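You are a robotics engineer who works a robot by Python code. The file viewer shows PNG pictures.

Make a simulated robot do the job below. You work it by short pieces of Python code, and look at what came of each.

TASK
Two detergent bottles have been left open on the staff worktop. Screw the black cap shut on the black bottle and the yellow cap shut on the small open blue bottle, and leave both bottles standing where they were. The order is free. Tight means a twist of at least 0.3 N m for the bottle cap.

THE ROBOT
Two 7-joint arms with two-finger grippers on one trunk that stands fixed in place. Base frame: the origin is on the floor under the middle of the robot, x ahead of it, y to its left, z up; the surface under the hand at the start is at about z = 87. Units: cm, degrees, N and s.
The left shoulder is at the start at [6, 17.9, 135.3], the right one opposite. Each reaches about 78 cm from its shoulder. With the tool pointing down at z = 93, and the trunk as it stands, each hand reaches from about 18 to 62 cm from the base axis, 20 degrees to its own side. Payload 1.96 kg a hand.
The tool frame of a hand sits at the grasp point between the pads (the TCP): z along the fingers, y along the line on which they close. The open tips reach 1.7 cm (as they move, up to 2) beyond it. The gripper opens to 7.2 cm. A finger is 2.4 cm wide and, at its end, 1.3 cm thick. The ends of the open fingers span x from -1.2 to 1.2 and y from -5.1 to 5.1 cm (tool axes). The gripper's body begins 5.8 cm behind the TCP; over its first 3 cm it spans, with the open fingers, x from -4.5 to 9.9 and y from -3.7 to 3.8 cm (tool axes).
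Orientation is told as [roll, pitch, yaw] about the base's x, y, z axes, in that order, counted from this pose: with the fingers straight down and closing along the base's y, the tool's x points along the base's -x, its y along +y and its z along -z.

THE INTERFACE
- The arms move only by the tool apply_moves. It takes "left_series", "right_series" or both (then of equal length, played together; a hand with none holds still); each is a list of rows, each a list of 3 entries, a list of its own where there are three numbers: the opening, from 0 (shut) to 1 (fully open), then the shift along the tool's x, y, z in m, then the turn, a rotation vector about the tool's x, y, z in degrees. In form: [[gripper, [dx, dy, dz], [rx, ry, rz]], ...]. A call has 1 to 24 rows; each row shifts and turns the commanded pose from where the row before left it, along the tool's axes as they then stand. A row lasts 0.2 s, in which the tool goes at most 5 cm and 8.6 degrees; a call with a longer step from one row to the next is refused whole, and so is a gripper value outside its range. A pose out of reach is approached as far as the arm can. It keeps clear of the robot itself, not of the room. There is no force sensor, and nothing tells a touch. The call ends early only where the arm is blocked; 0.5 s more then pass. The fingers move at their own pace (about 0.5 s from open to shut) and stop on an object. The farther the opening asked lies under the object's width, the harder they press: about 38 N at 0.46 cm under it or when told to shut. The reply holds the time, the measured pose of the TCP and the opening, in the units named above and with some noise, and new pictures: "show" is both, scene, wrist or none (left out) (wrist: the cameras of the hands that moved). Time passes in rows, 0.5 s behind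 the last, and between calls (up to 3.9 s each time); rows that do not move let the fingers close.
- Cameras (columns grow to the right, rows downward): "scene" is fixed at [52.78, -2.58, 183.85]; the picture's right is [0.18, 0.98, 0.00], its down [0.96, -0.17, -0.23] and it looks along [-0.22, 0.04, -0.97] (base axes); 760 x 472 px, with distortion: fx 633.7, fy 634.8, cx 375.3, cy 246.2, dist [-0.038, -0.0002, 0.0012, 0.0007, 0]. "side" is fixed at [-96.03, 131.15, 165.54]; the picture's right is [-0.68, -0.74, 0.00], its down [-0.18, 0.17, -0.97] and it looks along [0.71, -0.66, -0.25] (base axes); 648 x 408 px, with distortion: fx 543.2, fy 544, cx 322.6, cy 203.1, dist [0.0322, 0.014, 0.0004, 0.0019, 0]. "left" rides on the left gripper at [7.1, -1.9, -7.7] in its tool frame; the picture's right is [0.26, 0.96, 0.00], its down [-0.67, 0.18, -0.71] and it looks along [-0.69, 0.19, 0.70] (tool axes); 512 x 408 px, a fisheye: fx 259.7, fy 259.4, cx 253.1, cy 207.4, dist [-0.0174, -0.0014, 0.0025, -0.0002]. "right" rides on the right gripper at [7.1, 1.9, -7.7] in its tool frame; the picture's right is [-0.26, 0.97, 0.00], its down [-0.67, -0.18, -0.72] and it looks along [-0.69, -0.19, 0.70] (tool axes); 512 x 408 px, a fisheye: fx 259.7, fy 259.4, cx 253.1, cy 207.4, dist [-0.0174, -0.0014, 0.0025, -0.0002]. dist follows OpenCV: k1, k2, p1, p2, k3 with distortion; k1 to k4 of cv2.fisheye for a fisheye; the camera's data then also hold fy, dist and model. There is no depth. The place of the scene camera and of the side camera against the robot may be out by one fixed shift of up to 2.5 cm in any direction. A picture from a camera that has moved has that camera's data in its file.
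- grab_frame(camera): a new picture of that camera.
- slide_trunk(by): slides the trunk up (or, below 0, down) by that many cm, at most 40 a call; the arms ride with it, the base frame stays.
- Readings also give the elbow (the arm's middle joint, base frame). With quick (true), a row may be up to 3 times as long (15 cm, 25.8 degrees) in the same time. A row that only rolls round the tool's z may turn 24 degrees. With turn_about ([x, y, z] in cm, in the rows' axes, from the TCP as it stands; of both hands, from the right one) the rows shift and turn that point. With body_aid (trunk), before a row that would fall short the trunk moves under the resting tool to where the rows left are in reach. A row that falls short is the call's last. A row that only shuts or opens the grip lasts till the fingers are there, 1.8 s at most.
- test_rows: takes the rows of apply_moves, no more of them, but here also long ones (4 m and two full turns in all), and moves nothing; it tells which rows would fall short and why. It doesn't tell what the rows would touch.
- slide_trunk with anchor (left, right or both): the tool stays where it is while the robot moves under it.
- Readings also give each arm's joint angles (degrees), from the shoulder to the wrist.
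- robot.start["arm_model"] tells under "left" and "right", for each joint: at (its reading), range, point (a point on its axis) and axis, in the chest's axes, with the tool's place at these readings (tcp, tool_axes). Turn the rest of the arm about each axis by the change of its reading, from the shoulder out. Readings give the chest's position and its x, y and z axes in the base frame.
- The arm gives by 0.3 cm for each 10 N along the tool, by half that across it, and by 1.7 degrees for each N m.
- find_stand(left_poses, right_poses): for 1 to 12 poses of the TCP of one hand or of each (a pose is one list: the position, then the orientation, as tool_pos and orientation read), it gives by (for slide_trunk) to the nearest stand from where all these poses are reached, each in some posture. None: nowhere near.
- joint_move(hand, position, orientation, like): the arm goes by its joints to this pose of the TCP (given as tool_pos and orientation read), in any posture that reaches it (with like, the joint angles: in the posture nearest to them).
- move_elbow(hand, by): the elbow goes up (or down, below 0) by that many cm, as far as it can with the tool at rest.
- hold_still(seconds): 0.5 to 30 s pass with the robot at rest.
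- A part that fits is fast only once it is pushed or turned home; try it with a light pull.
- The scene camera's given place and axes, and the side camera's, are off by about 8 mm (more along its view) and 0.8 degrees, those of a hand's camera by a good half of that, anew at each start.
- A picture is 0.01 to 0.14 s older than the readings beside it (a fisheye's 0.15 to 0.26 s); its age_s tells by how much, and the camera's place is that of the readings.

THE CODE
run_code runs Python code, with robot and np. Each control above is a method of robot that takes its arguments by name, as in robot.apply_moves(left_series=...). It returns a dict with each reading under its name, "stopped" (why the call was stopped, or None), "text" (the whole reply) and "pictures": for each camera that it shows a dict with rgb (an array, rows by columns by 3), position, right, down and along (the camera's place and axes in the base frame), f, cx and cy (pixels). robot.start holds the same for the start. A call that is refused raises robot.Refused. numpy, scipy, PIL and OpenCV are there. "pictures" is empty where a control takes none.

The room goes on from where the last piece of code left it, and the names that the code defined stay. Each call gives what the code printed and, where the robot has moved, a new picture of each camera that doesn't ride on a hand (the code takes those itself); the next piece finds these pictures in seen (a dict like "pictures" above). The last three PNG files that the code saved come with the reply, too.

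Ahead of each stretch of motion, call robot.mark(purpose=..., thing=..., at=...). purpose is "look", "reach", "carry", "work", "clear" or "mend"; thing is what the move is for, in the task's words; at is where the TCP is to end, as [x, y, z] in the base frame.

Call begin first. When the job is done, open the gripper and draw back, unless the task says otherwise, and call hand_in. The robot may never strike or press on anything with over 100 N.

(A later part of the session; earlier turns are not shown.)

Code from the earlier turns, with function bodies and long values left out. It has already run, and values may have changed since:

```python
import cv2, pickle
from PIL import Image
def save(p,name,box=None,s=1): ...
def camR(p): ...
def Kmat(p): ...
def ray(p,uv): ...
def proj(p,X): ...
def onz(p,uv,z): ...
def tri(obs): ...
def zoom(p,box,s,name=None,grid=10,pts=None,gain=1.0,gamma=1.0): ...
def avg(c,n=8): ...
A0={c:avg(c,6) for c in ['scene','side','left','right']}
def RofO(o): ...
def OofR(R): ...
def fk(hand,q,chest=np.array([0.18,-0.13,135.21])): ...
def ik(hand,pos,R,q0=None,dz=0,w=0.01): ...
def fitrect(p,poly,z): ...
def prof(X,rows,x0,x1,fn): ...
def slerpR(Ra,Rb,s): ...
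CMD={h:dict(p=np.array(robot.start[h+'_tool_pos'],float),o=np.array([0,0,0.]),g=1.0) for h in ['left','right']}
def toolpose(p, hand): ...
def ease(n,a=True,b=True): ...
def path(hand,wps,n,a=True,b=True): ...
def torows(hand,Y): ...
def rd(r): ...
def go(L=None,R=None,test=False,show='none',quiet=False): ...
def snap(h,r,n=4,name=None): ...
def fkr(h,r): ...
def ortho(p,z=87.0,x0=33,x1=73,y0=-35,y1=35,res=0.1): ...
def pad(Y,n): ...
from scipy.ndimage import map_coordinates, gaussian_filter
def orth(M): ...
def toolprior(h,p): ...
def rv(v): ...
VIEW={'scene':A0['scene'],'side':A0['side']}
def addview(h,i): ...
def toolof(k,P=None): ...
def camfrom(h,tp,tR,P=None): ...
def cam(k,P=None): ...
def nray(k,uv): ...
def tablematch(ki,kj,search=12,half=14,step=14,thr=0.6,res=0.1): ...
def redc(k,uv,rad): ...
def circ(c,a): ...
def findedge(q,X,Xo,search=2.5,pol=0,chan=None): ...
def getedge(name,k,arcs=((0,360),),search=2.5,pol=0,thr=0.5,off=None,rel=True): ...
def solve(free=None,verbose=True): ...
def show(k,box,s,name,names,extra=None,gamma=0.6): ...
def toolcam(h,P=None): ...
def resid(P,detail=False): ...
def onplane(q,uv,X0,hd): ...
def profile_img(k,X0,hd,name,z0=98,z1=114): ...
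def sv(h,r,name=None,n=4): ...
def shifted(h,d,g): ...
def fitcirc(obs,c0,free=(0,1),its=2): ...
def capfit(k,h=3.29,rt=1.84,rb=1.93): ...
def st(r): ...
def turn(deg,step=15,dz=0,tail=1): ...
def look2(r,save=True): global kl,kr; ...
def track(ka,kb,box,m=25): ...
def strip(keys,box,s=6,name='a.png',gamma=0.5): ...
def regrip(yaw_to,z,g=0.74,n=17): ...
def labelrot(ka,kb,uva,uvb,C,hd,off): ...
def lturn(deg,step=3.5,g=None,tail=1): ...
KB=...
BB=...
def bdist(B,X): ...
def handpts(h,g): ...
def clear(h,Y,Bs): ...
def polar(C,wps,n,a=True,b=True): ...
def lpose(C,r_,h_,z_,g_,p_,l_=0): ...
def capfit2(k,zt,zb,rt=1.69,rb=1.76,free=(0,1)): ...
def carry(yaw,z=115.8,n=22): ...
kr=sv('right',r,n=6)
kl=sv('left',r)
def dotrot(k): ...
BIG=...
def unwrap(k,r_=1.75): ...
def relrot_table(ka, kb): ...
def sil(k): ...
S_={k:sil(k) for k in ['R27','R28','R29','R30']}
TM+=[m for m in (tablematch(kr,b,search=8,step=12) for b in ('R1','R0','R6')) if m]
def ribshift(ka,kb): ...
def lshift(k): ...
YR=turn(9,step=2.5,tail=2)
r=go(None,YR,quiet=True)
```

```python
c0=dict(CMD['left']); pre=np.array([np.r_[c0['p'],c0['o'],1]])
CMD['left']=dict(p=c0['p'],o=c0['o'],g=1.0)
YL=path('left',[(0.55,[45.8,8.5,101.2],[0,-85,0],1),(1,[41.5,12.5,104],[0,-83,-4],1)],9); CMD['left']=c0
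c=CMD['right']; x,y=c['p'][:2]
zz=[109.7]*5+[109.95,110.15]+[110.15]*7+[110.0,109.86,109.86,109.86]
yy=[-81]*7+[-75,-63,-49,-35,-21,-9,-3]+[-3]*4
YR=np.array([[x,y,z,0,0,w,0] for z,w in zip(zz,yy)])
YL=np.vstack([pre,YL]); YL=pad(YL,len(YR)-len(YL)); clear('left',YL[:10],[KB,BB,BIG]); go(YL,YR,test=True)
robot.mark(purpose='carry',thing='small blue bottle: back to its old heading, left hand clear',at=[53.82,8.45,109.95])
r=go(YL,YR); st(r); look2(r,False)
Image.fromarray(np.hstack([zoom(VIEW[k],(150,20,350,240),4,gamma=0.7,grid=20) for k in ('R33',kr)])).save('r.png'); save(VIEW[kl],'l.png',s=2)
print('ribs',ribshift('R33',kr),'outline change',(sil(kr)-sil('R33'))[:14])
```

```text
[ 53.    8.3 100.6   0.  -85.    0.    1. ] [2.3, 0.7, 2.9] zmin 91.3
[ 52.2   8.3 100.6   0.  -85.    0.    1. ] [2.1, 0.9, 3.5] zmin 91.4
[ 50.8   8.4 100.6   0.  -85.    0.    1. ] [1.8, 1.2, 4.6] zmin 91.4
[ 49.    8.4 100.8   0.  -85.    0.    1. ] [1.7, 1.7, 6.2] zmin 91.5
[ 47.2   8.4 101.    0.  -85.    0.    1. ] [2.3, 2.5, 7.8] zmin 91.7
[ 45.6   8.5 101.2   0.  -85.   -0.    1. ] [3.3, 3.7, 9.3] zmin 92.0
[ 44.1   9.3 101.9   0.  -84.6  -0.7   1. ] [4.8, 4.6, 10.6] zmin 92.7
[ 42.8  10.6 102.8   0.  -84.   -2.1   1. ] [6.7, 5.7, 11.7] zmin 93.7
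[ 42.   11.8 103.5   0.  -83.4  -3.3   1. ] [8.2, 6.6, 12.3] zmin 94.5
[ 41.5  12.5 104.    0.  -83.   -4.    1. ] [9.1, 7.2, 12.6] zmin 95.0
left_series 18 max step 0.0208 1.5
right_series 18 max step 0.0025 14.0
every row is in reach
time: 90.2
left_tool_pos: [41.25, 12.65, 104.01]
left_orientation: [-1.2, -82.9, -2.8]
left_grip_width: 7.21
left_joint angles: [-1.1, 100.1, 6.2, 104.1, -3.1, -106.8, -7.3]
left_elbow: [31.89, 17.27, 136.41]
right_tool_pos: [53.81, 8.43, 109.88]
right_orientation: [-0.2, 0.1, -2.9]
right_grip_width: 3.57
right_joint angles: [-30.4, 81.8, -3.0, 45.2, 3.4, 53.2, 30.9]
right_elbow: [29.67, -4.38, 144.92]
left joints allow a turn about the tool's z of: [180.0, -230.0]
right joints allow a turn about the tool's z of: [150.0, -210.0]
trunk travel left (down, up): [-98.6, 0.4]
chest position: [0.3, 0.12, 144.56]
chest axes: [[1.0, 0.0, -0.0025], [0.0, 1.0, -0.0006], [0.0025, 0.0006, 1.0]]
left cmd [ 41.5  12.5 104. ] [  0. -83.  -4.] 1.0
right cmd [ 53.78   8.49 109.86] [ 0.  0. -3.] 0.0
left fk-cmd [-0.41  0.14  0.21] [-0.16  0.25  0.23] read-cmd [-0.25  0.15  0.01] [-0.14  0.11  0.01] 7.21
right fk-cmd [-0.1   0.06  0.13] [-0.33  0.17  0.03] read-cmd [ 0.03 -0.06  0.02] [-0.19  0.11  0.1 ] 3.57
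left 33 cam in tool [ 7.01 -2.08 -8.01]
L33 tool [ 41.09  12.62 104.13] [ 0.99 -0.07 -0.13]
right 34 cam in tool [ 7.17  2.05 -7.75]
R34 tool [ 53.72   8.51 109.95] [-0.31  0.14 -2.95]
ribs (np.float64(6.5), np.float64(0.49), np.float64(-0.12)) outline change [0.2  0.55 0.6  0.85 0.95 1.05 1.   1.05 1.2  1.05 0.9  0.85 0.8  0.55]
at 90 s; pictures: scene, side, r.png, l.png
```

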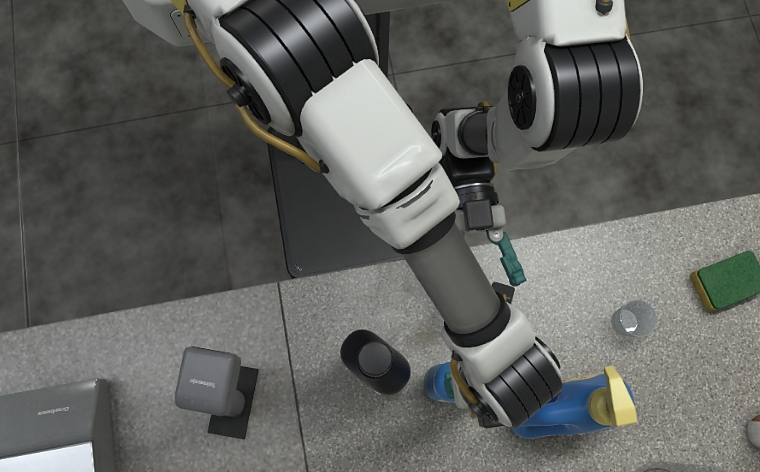

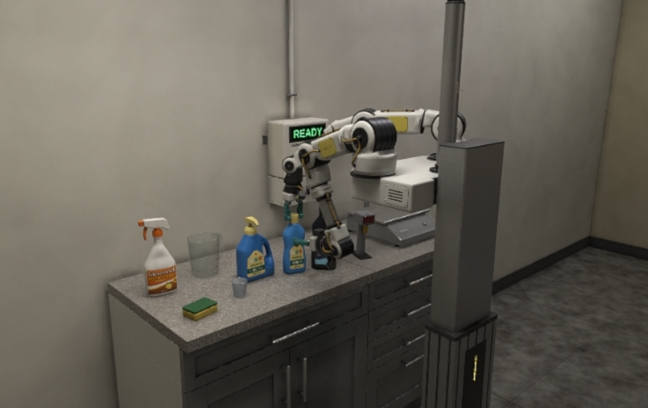

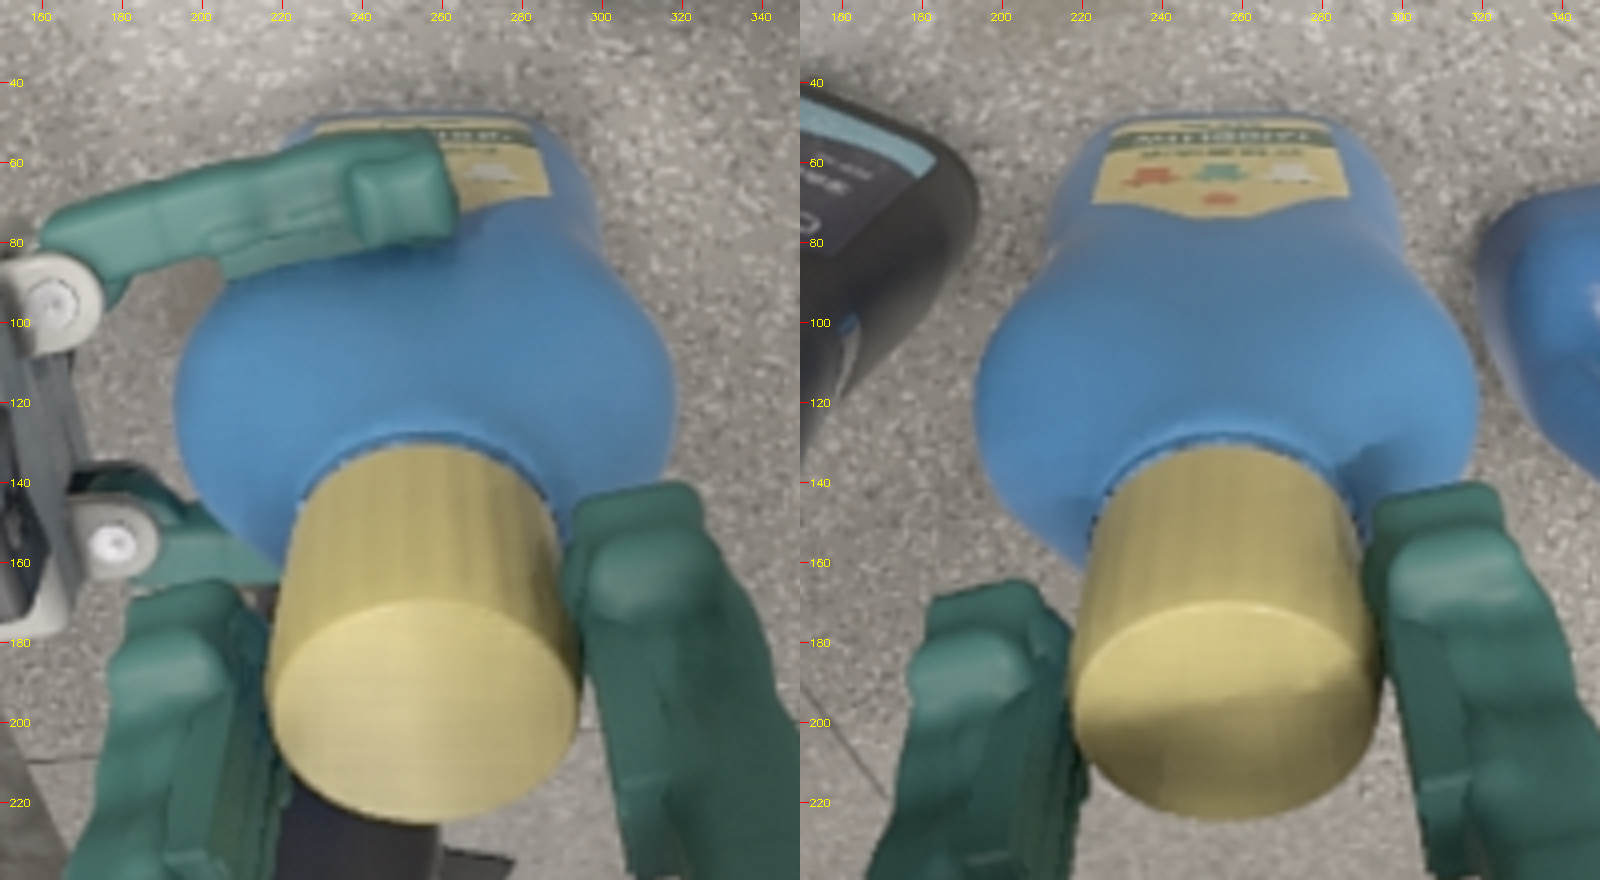

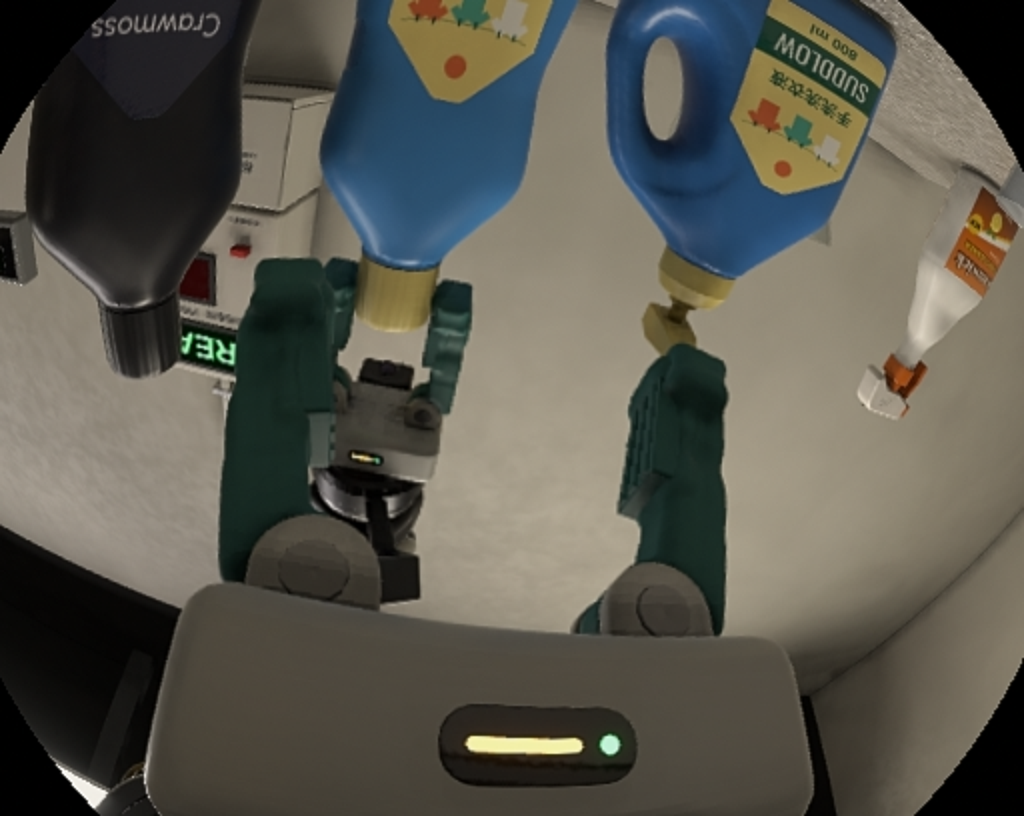

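```python
c0=dict(CMD['right']); pre=np.array([np.r_[c0['p'],c0['o'],0.85]])
CMD['right']=dict(p=c0['p'],o=c0['o'],g=0.85)
YR=path('right',[(0.25,[53.6,8.35,113.6],[0,0,-3],0.85),(0.55,[49.5,3,119.5],[0,0,-2],1),(1,[41,-12,124],[0,0,0],1)],12); CMD['right']=c0
YR=pad(np.vstack([pre,YR]),1); BB['hd']=76.5; clear('right',YR,[KB,BB,BIG]); go(None,YR,test=True)
robot.mark(purpose='clear',thing='yellow cap',at=[41,-12,124])
r=go(None,YR); look2(r,False)
S=avg('scene',6); D=avg('side',6)
Image.fromarray(np.vstack([zoom(A0['scene'],(160,230,760,472),2,gamma=.8,grid=0),zoom(S,(160,230,760,472),2,gamma=.8,grid=0)])).save('a.png')
save(VIEW[kl],'l.png',s=2); save(VIEW[kr],'r.png',s=2)
```

```text
[ 53.8   8.5 109.9   0.    0.   -3.    0.8] [4.9, 1.0, 5.3] zmin 108.0
[ 53.8   8.5 110.4   0.    0.   -3.    0.8] [5.0, 1.1, 5.3] zmin 108.5
[ 53.7   8.5 111.3   0.    0.   -3.    0.8] [5.0, 1.2, 5.3] zmin 109.4
[ 53.7   8.4 112.6   0.    0.   -3.    0.8] [4.9, 1.5, 6.5] zmin 110.7
[ 53.4   8.1 114.4   0.    0.   -3.    0.9] [4.6, 2.7, 7.3] zmin 112.5
[ 52.1   6.5 116.6   0.    0.   -2.7   0.9] [3.7, 4.7, 9.8] zmin 114.8
[ 50.3   4.2 118.7   0.    0.   -2.2   1. ] [4.8, 6.8, 13.2] zmin 116.9
[ 48.7   1.7 120.2   0.    0.   -1.8   1. ] [6.2, 8.7, 16.5] zmin 118.4
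[ 46.9  -1.1 121.5   0.    0.   -1.4   1. ] [7.6, 11.2, 20.1] zmin 119.7
[ 45.   -4.5 122.6   0.    0.   -0.9   1. ] [8.8, 14.1, 24.0] zmin 120.8
[ 43.2  -7.8 123.4   0.    0.   -0.5   1. ] [9.9, 17.1, 27.7] zmin 121.6
[ 41.8 -10.4 123.8   0.    0.   -0.2   1. ] [11.1, 19.6, 30.6] zmin 122.0
[ 41. -12. 124.   0.   0.  -0.   1.] [12.0, 21.1, 32.3] zmin 122.2
[ 41. -12. 124.   0.   0.  -0.   1.] [12.0, 21.1, 32.3] zmin 122.2
right_series 14 max step 0.0403 0.5
every row is in reach
time: 94.5
left_tool_pos: [41.26, 12.6, 104.03]
left_orientation: [-0.8, -82.7, -3.1]
left_grip_width: 7.21
left_joint angles: [-1.1, 99.4, 6.2, 104.8, -3.1, -106.7, -7.3]
left_elbow: [32.14, 17.07, 136.18]
right_tool_pos: [40.92, -12.1, 124.11]
right_orientation: [0.1, -0.2, 0.2]
right_grip_width: 7.21
right_joint angles: [-13.6, 25.5, -4.5, 120.5, 3.5, 33.9, 6.4]
right_elbow: [20.05, -14.7, 166.93]
right joints allow a turn about the tool's z of: [200.0, -220.0]
trunk travel left (down, up): [-98.6, 0.4]
chest position: [0.15, -0.04, 144.05]
chest axes: [[1.0, 0.0, -0.0017], [0.0, 1.0, 0.0], [0.0017, 0.0, 1.0]]
left cmd [ 41.5  12.5 104. ] [  0. -83.  -4.] 1.0
right cmd [ 41. -12. 124.] [ 0.  0. -0.] 1.0
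left 34 cam in tool [ 7.03 -2.07 -7.99]
L34 tool [ 41.08  12.51 104.06] [ 0.99 -0.07 -0.13]
right 35 cam in tool [ 7.11  1.97 -7.65]
R35 tool [ 40.86 -12.1  124.07] [ 0.05 -0.11  0.22]
at 95 s; pictures: scene, side, a.png, l.png, r.png
```

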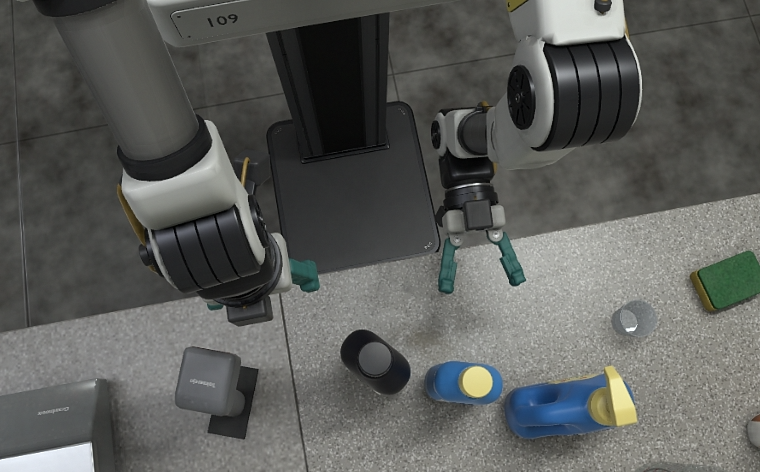

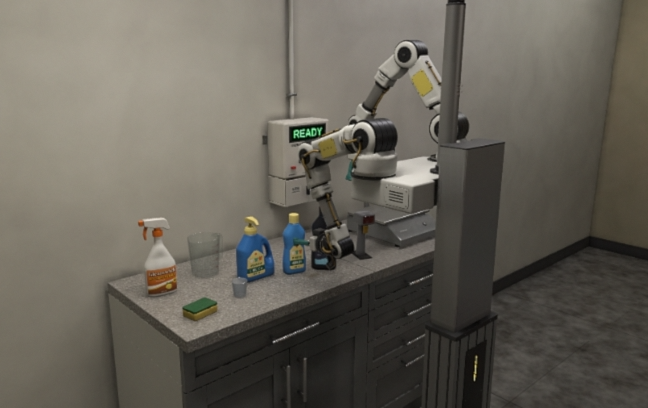

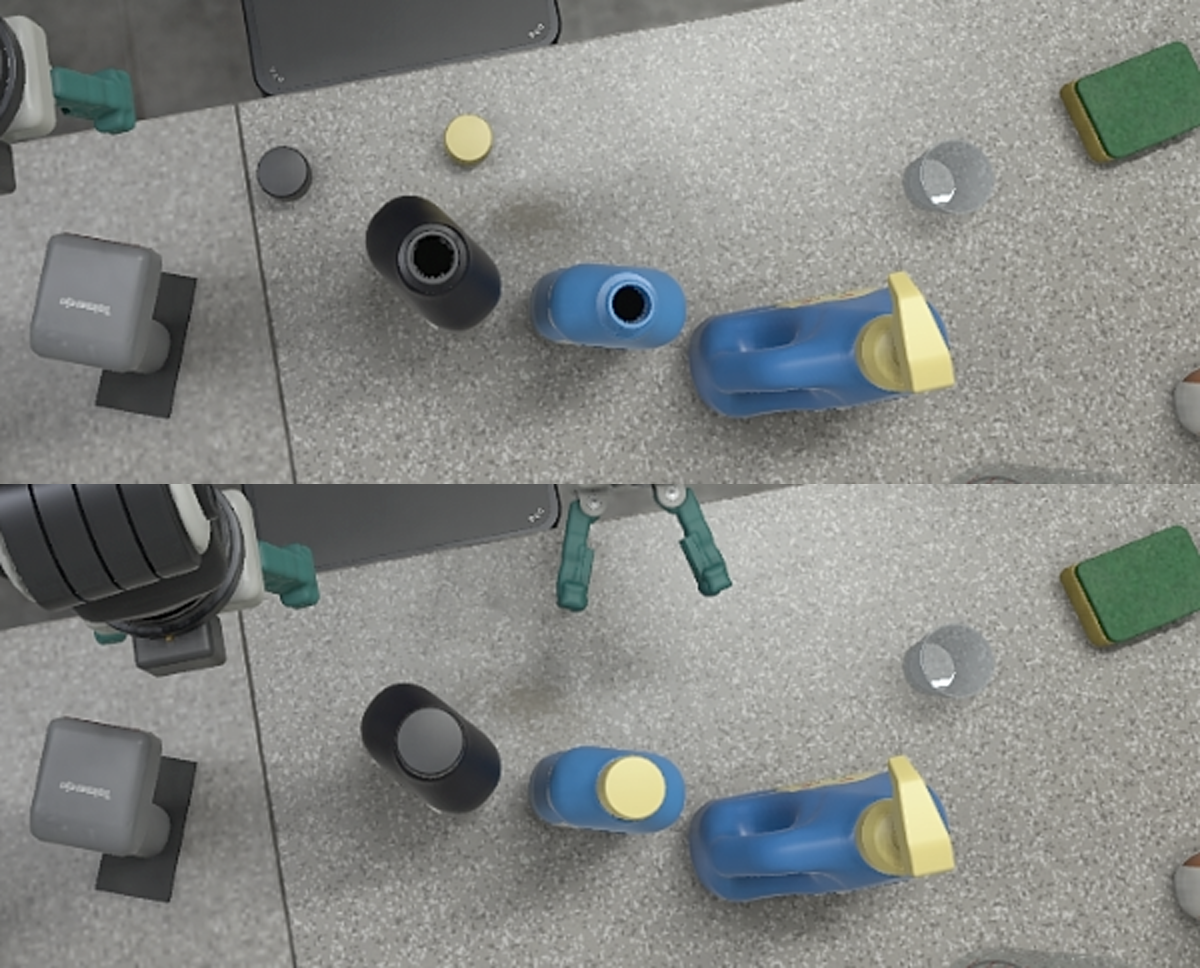

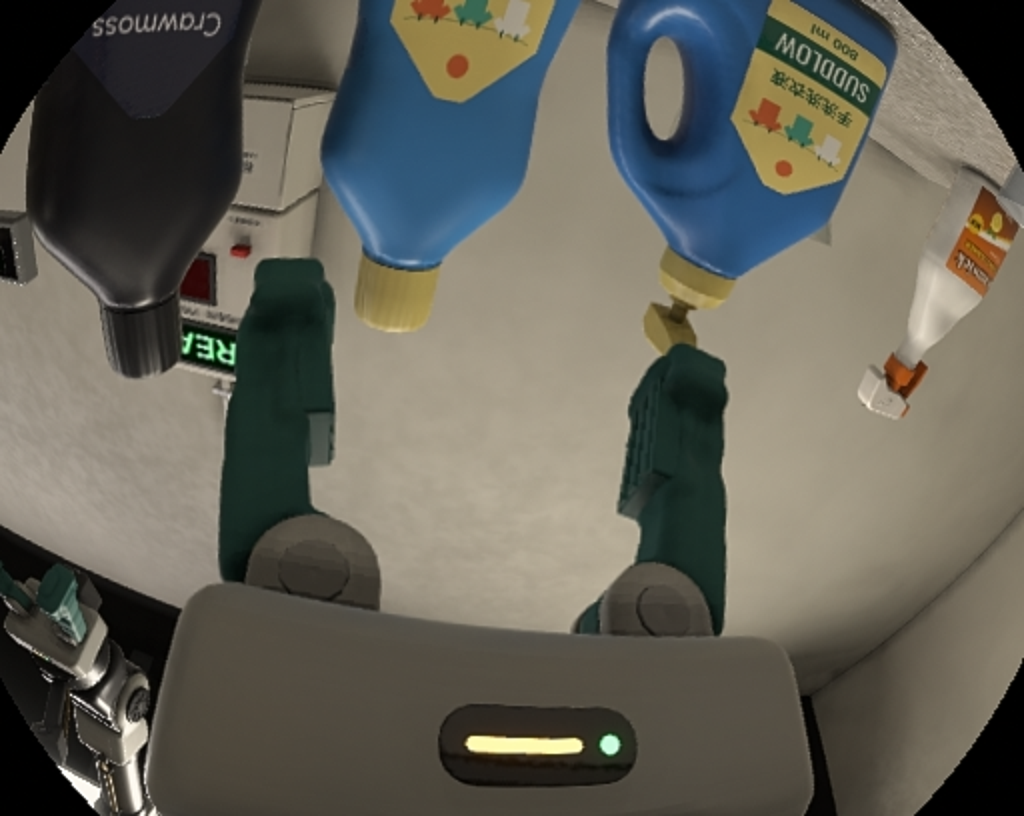

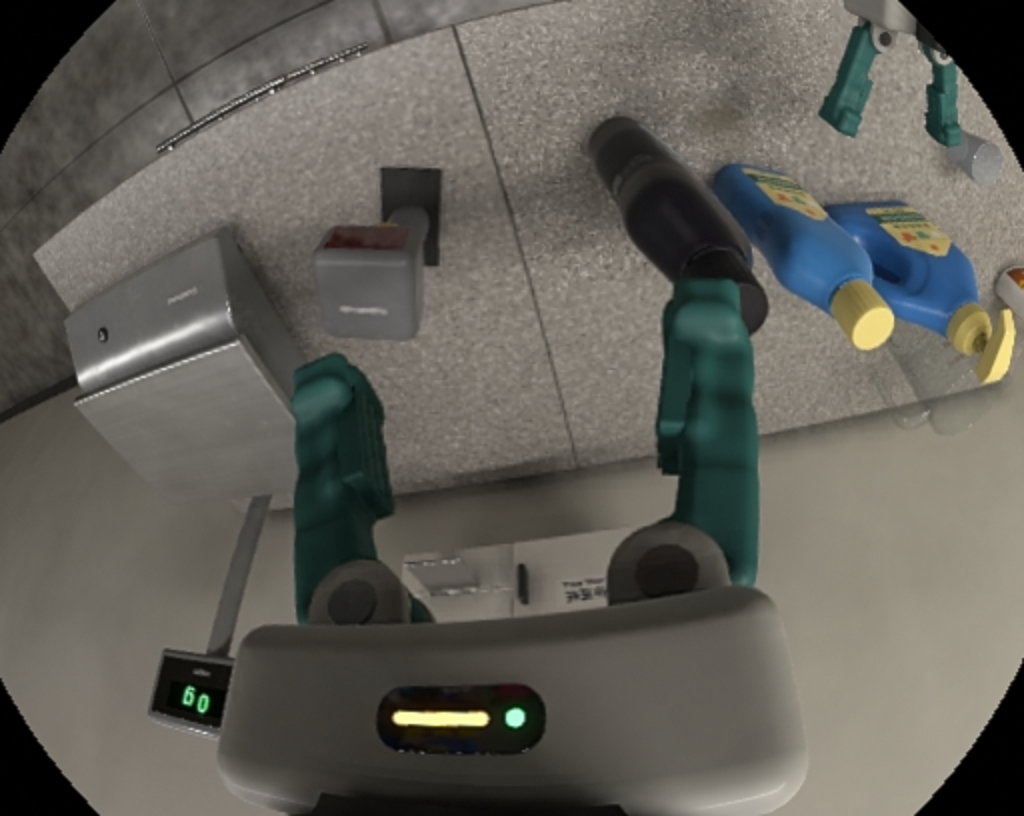

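Request:
hand_in()

```text
Handed in.
```

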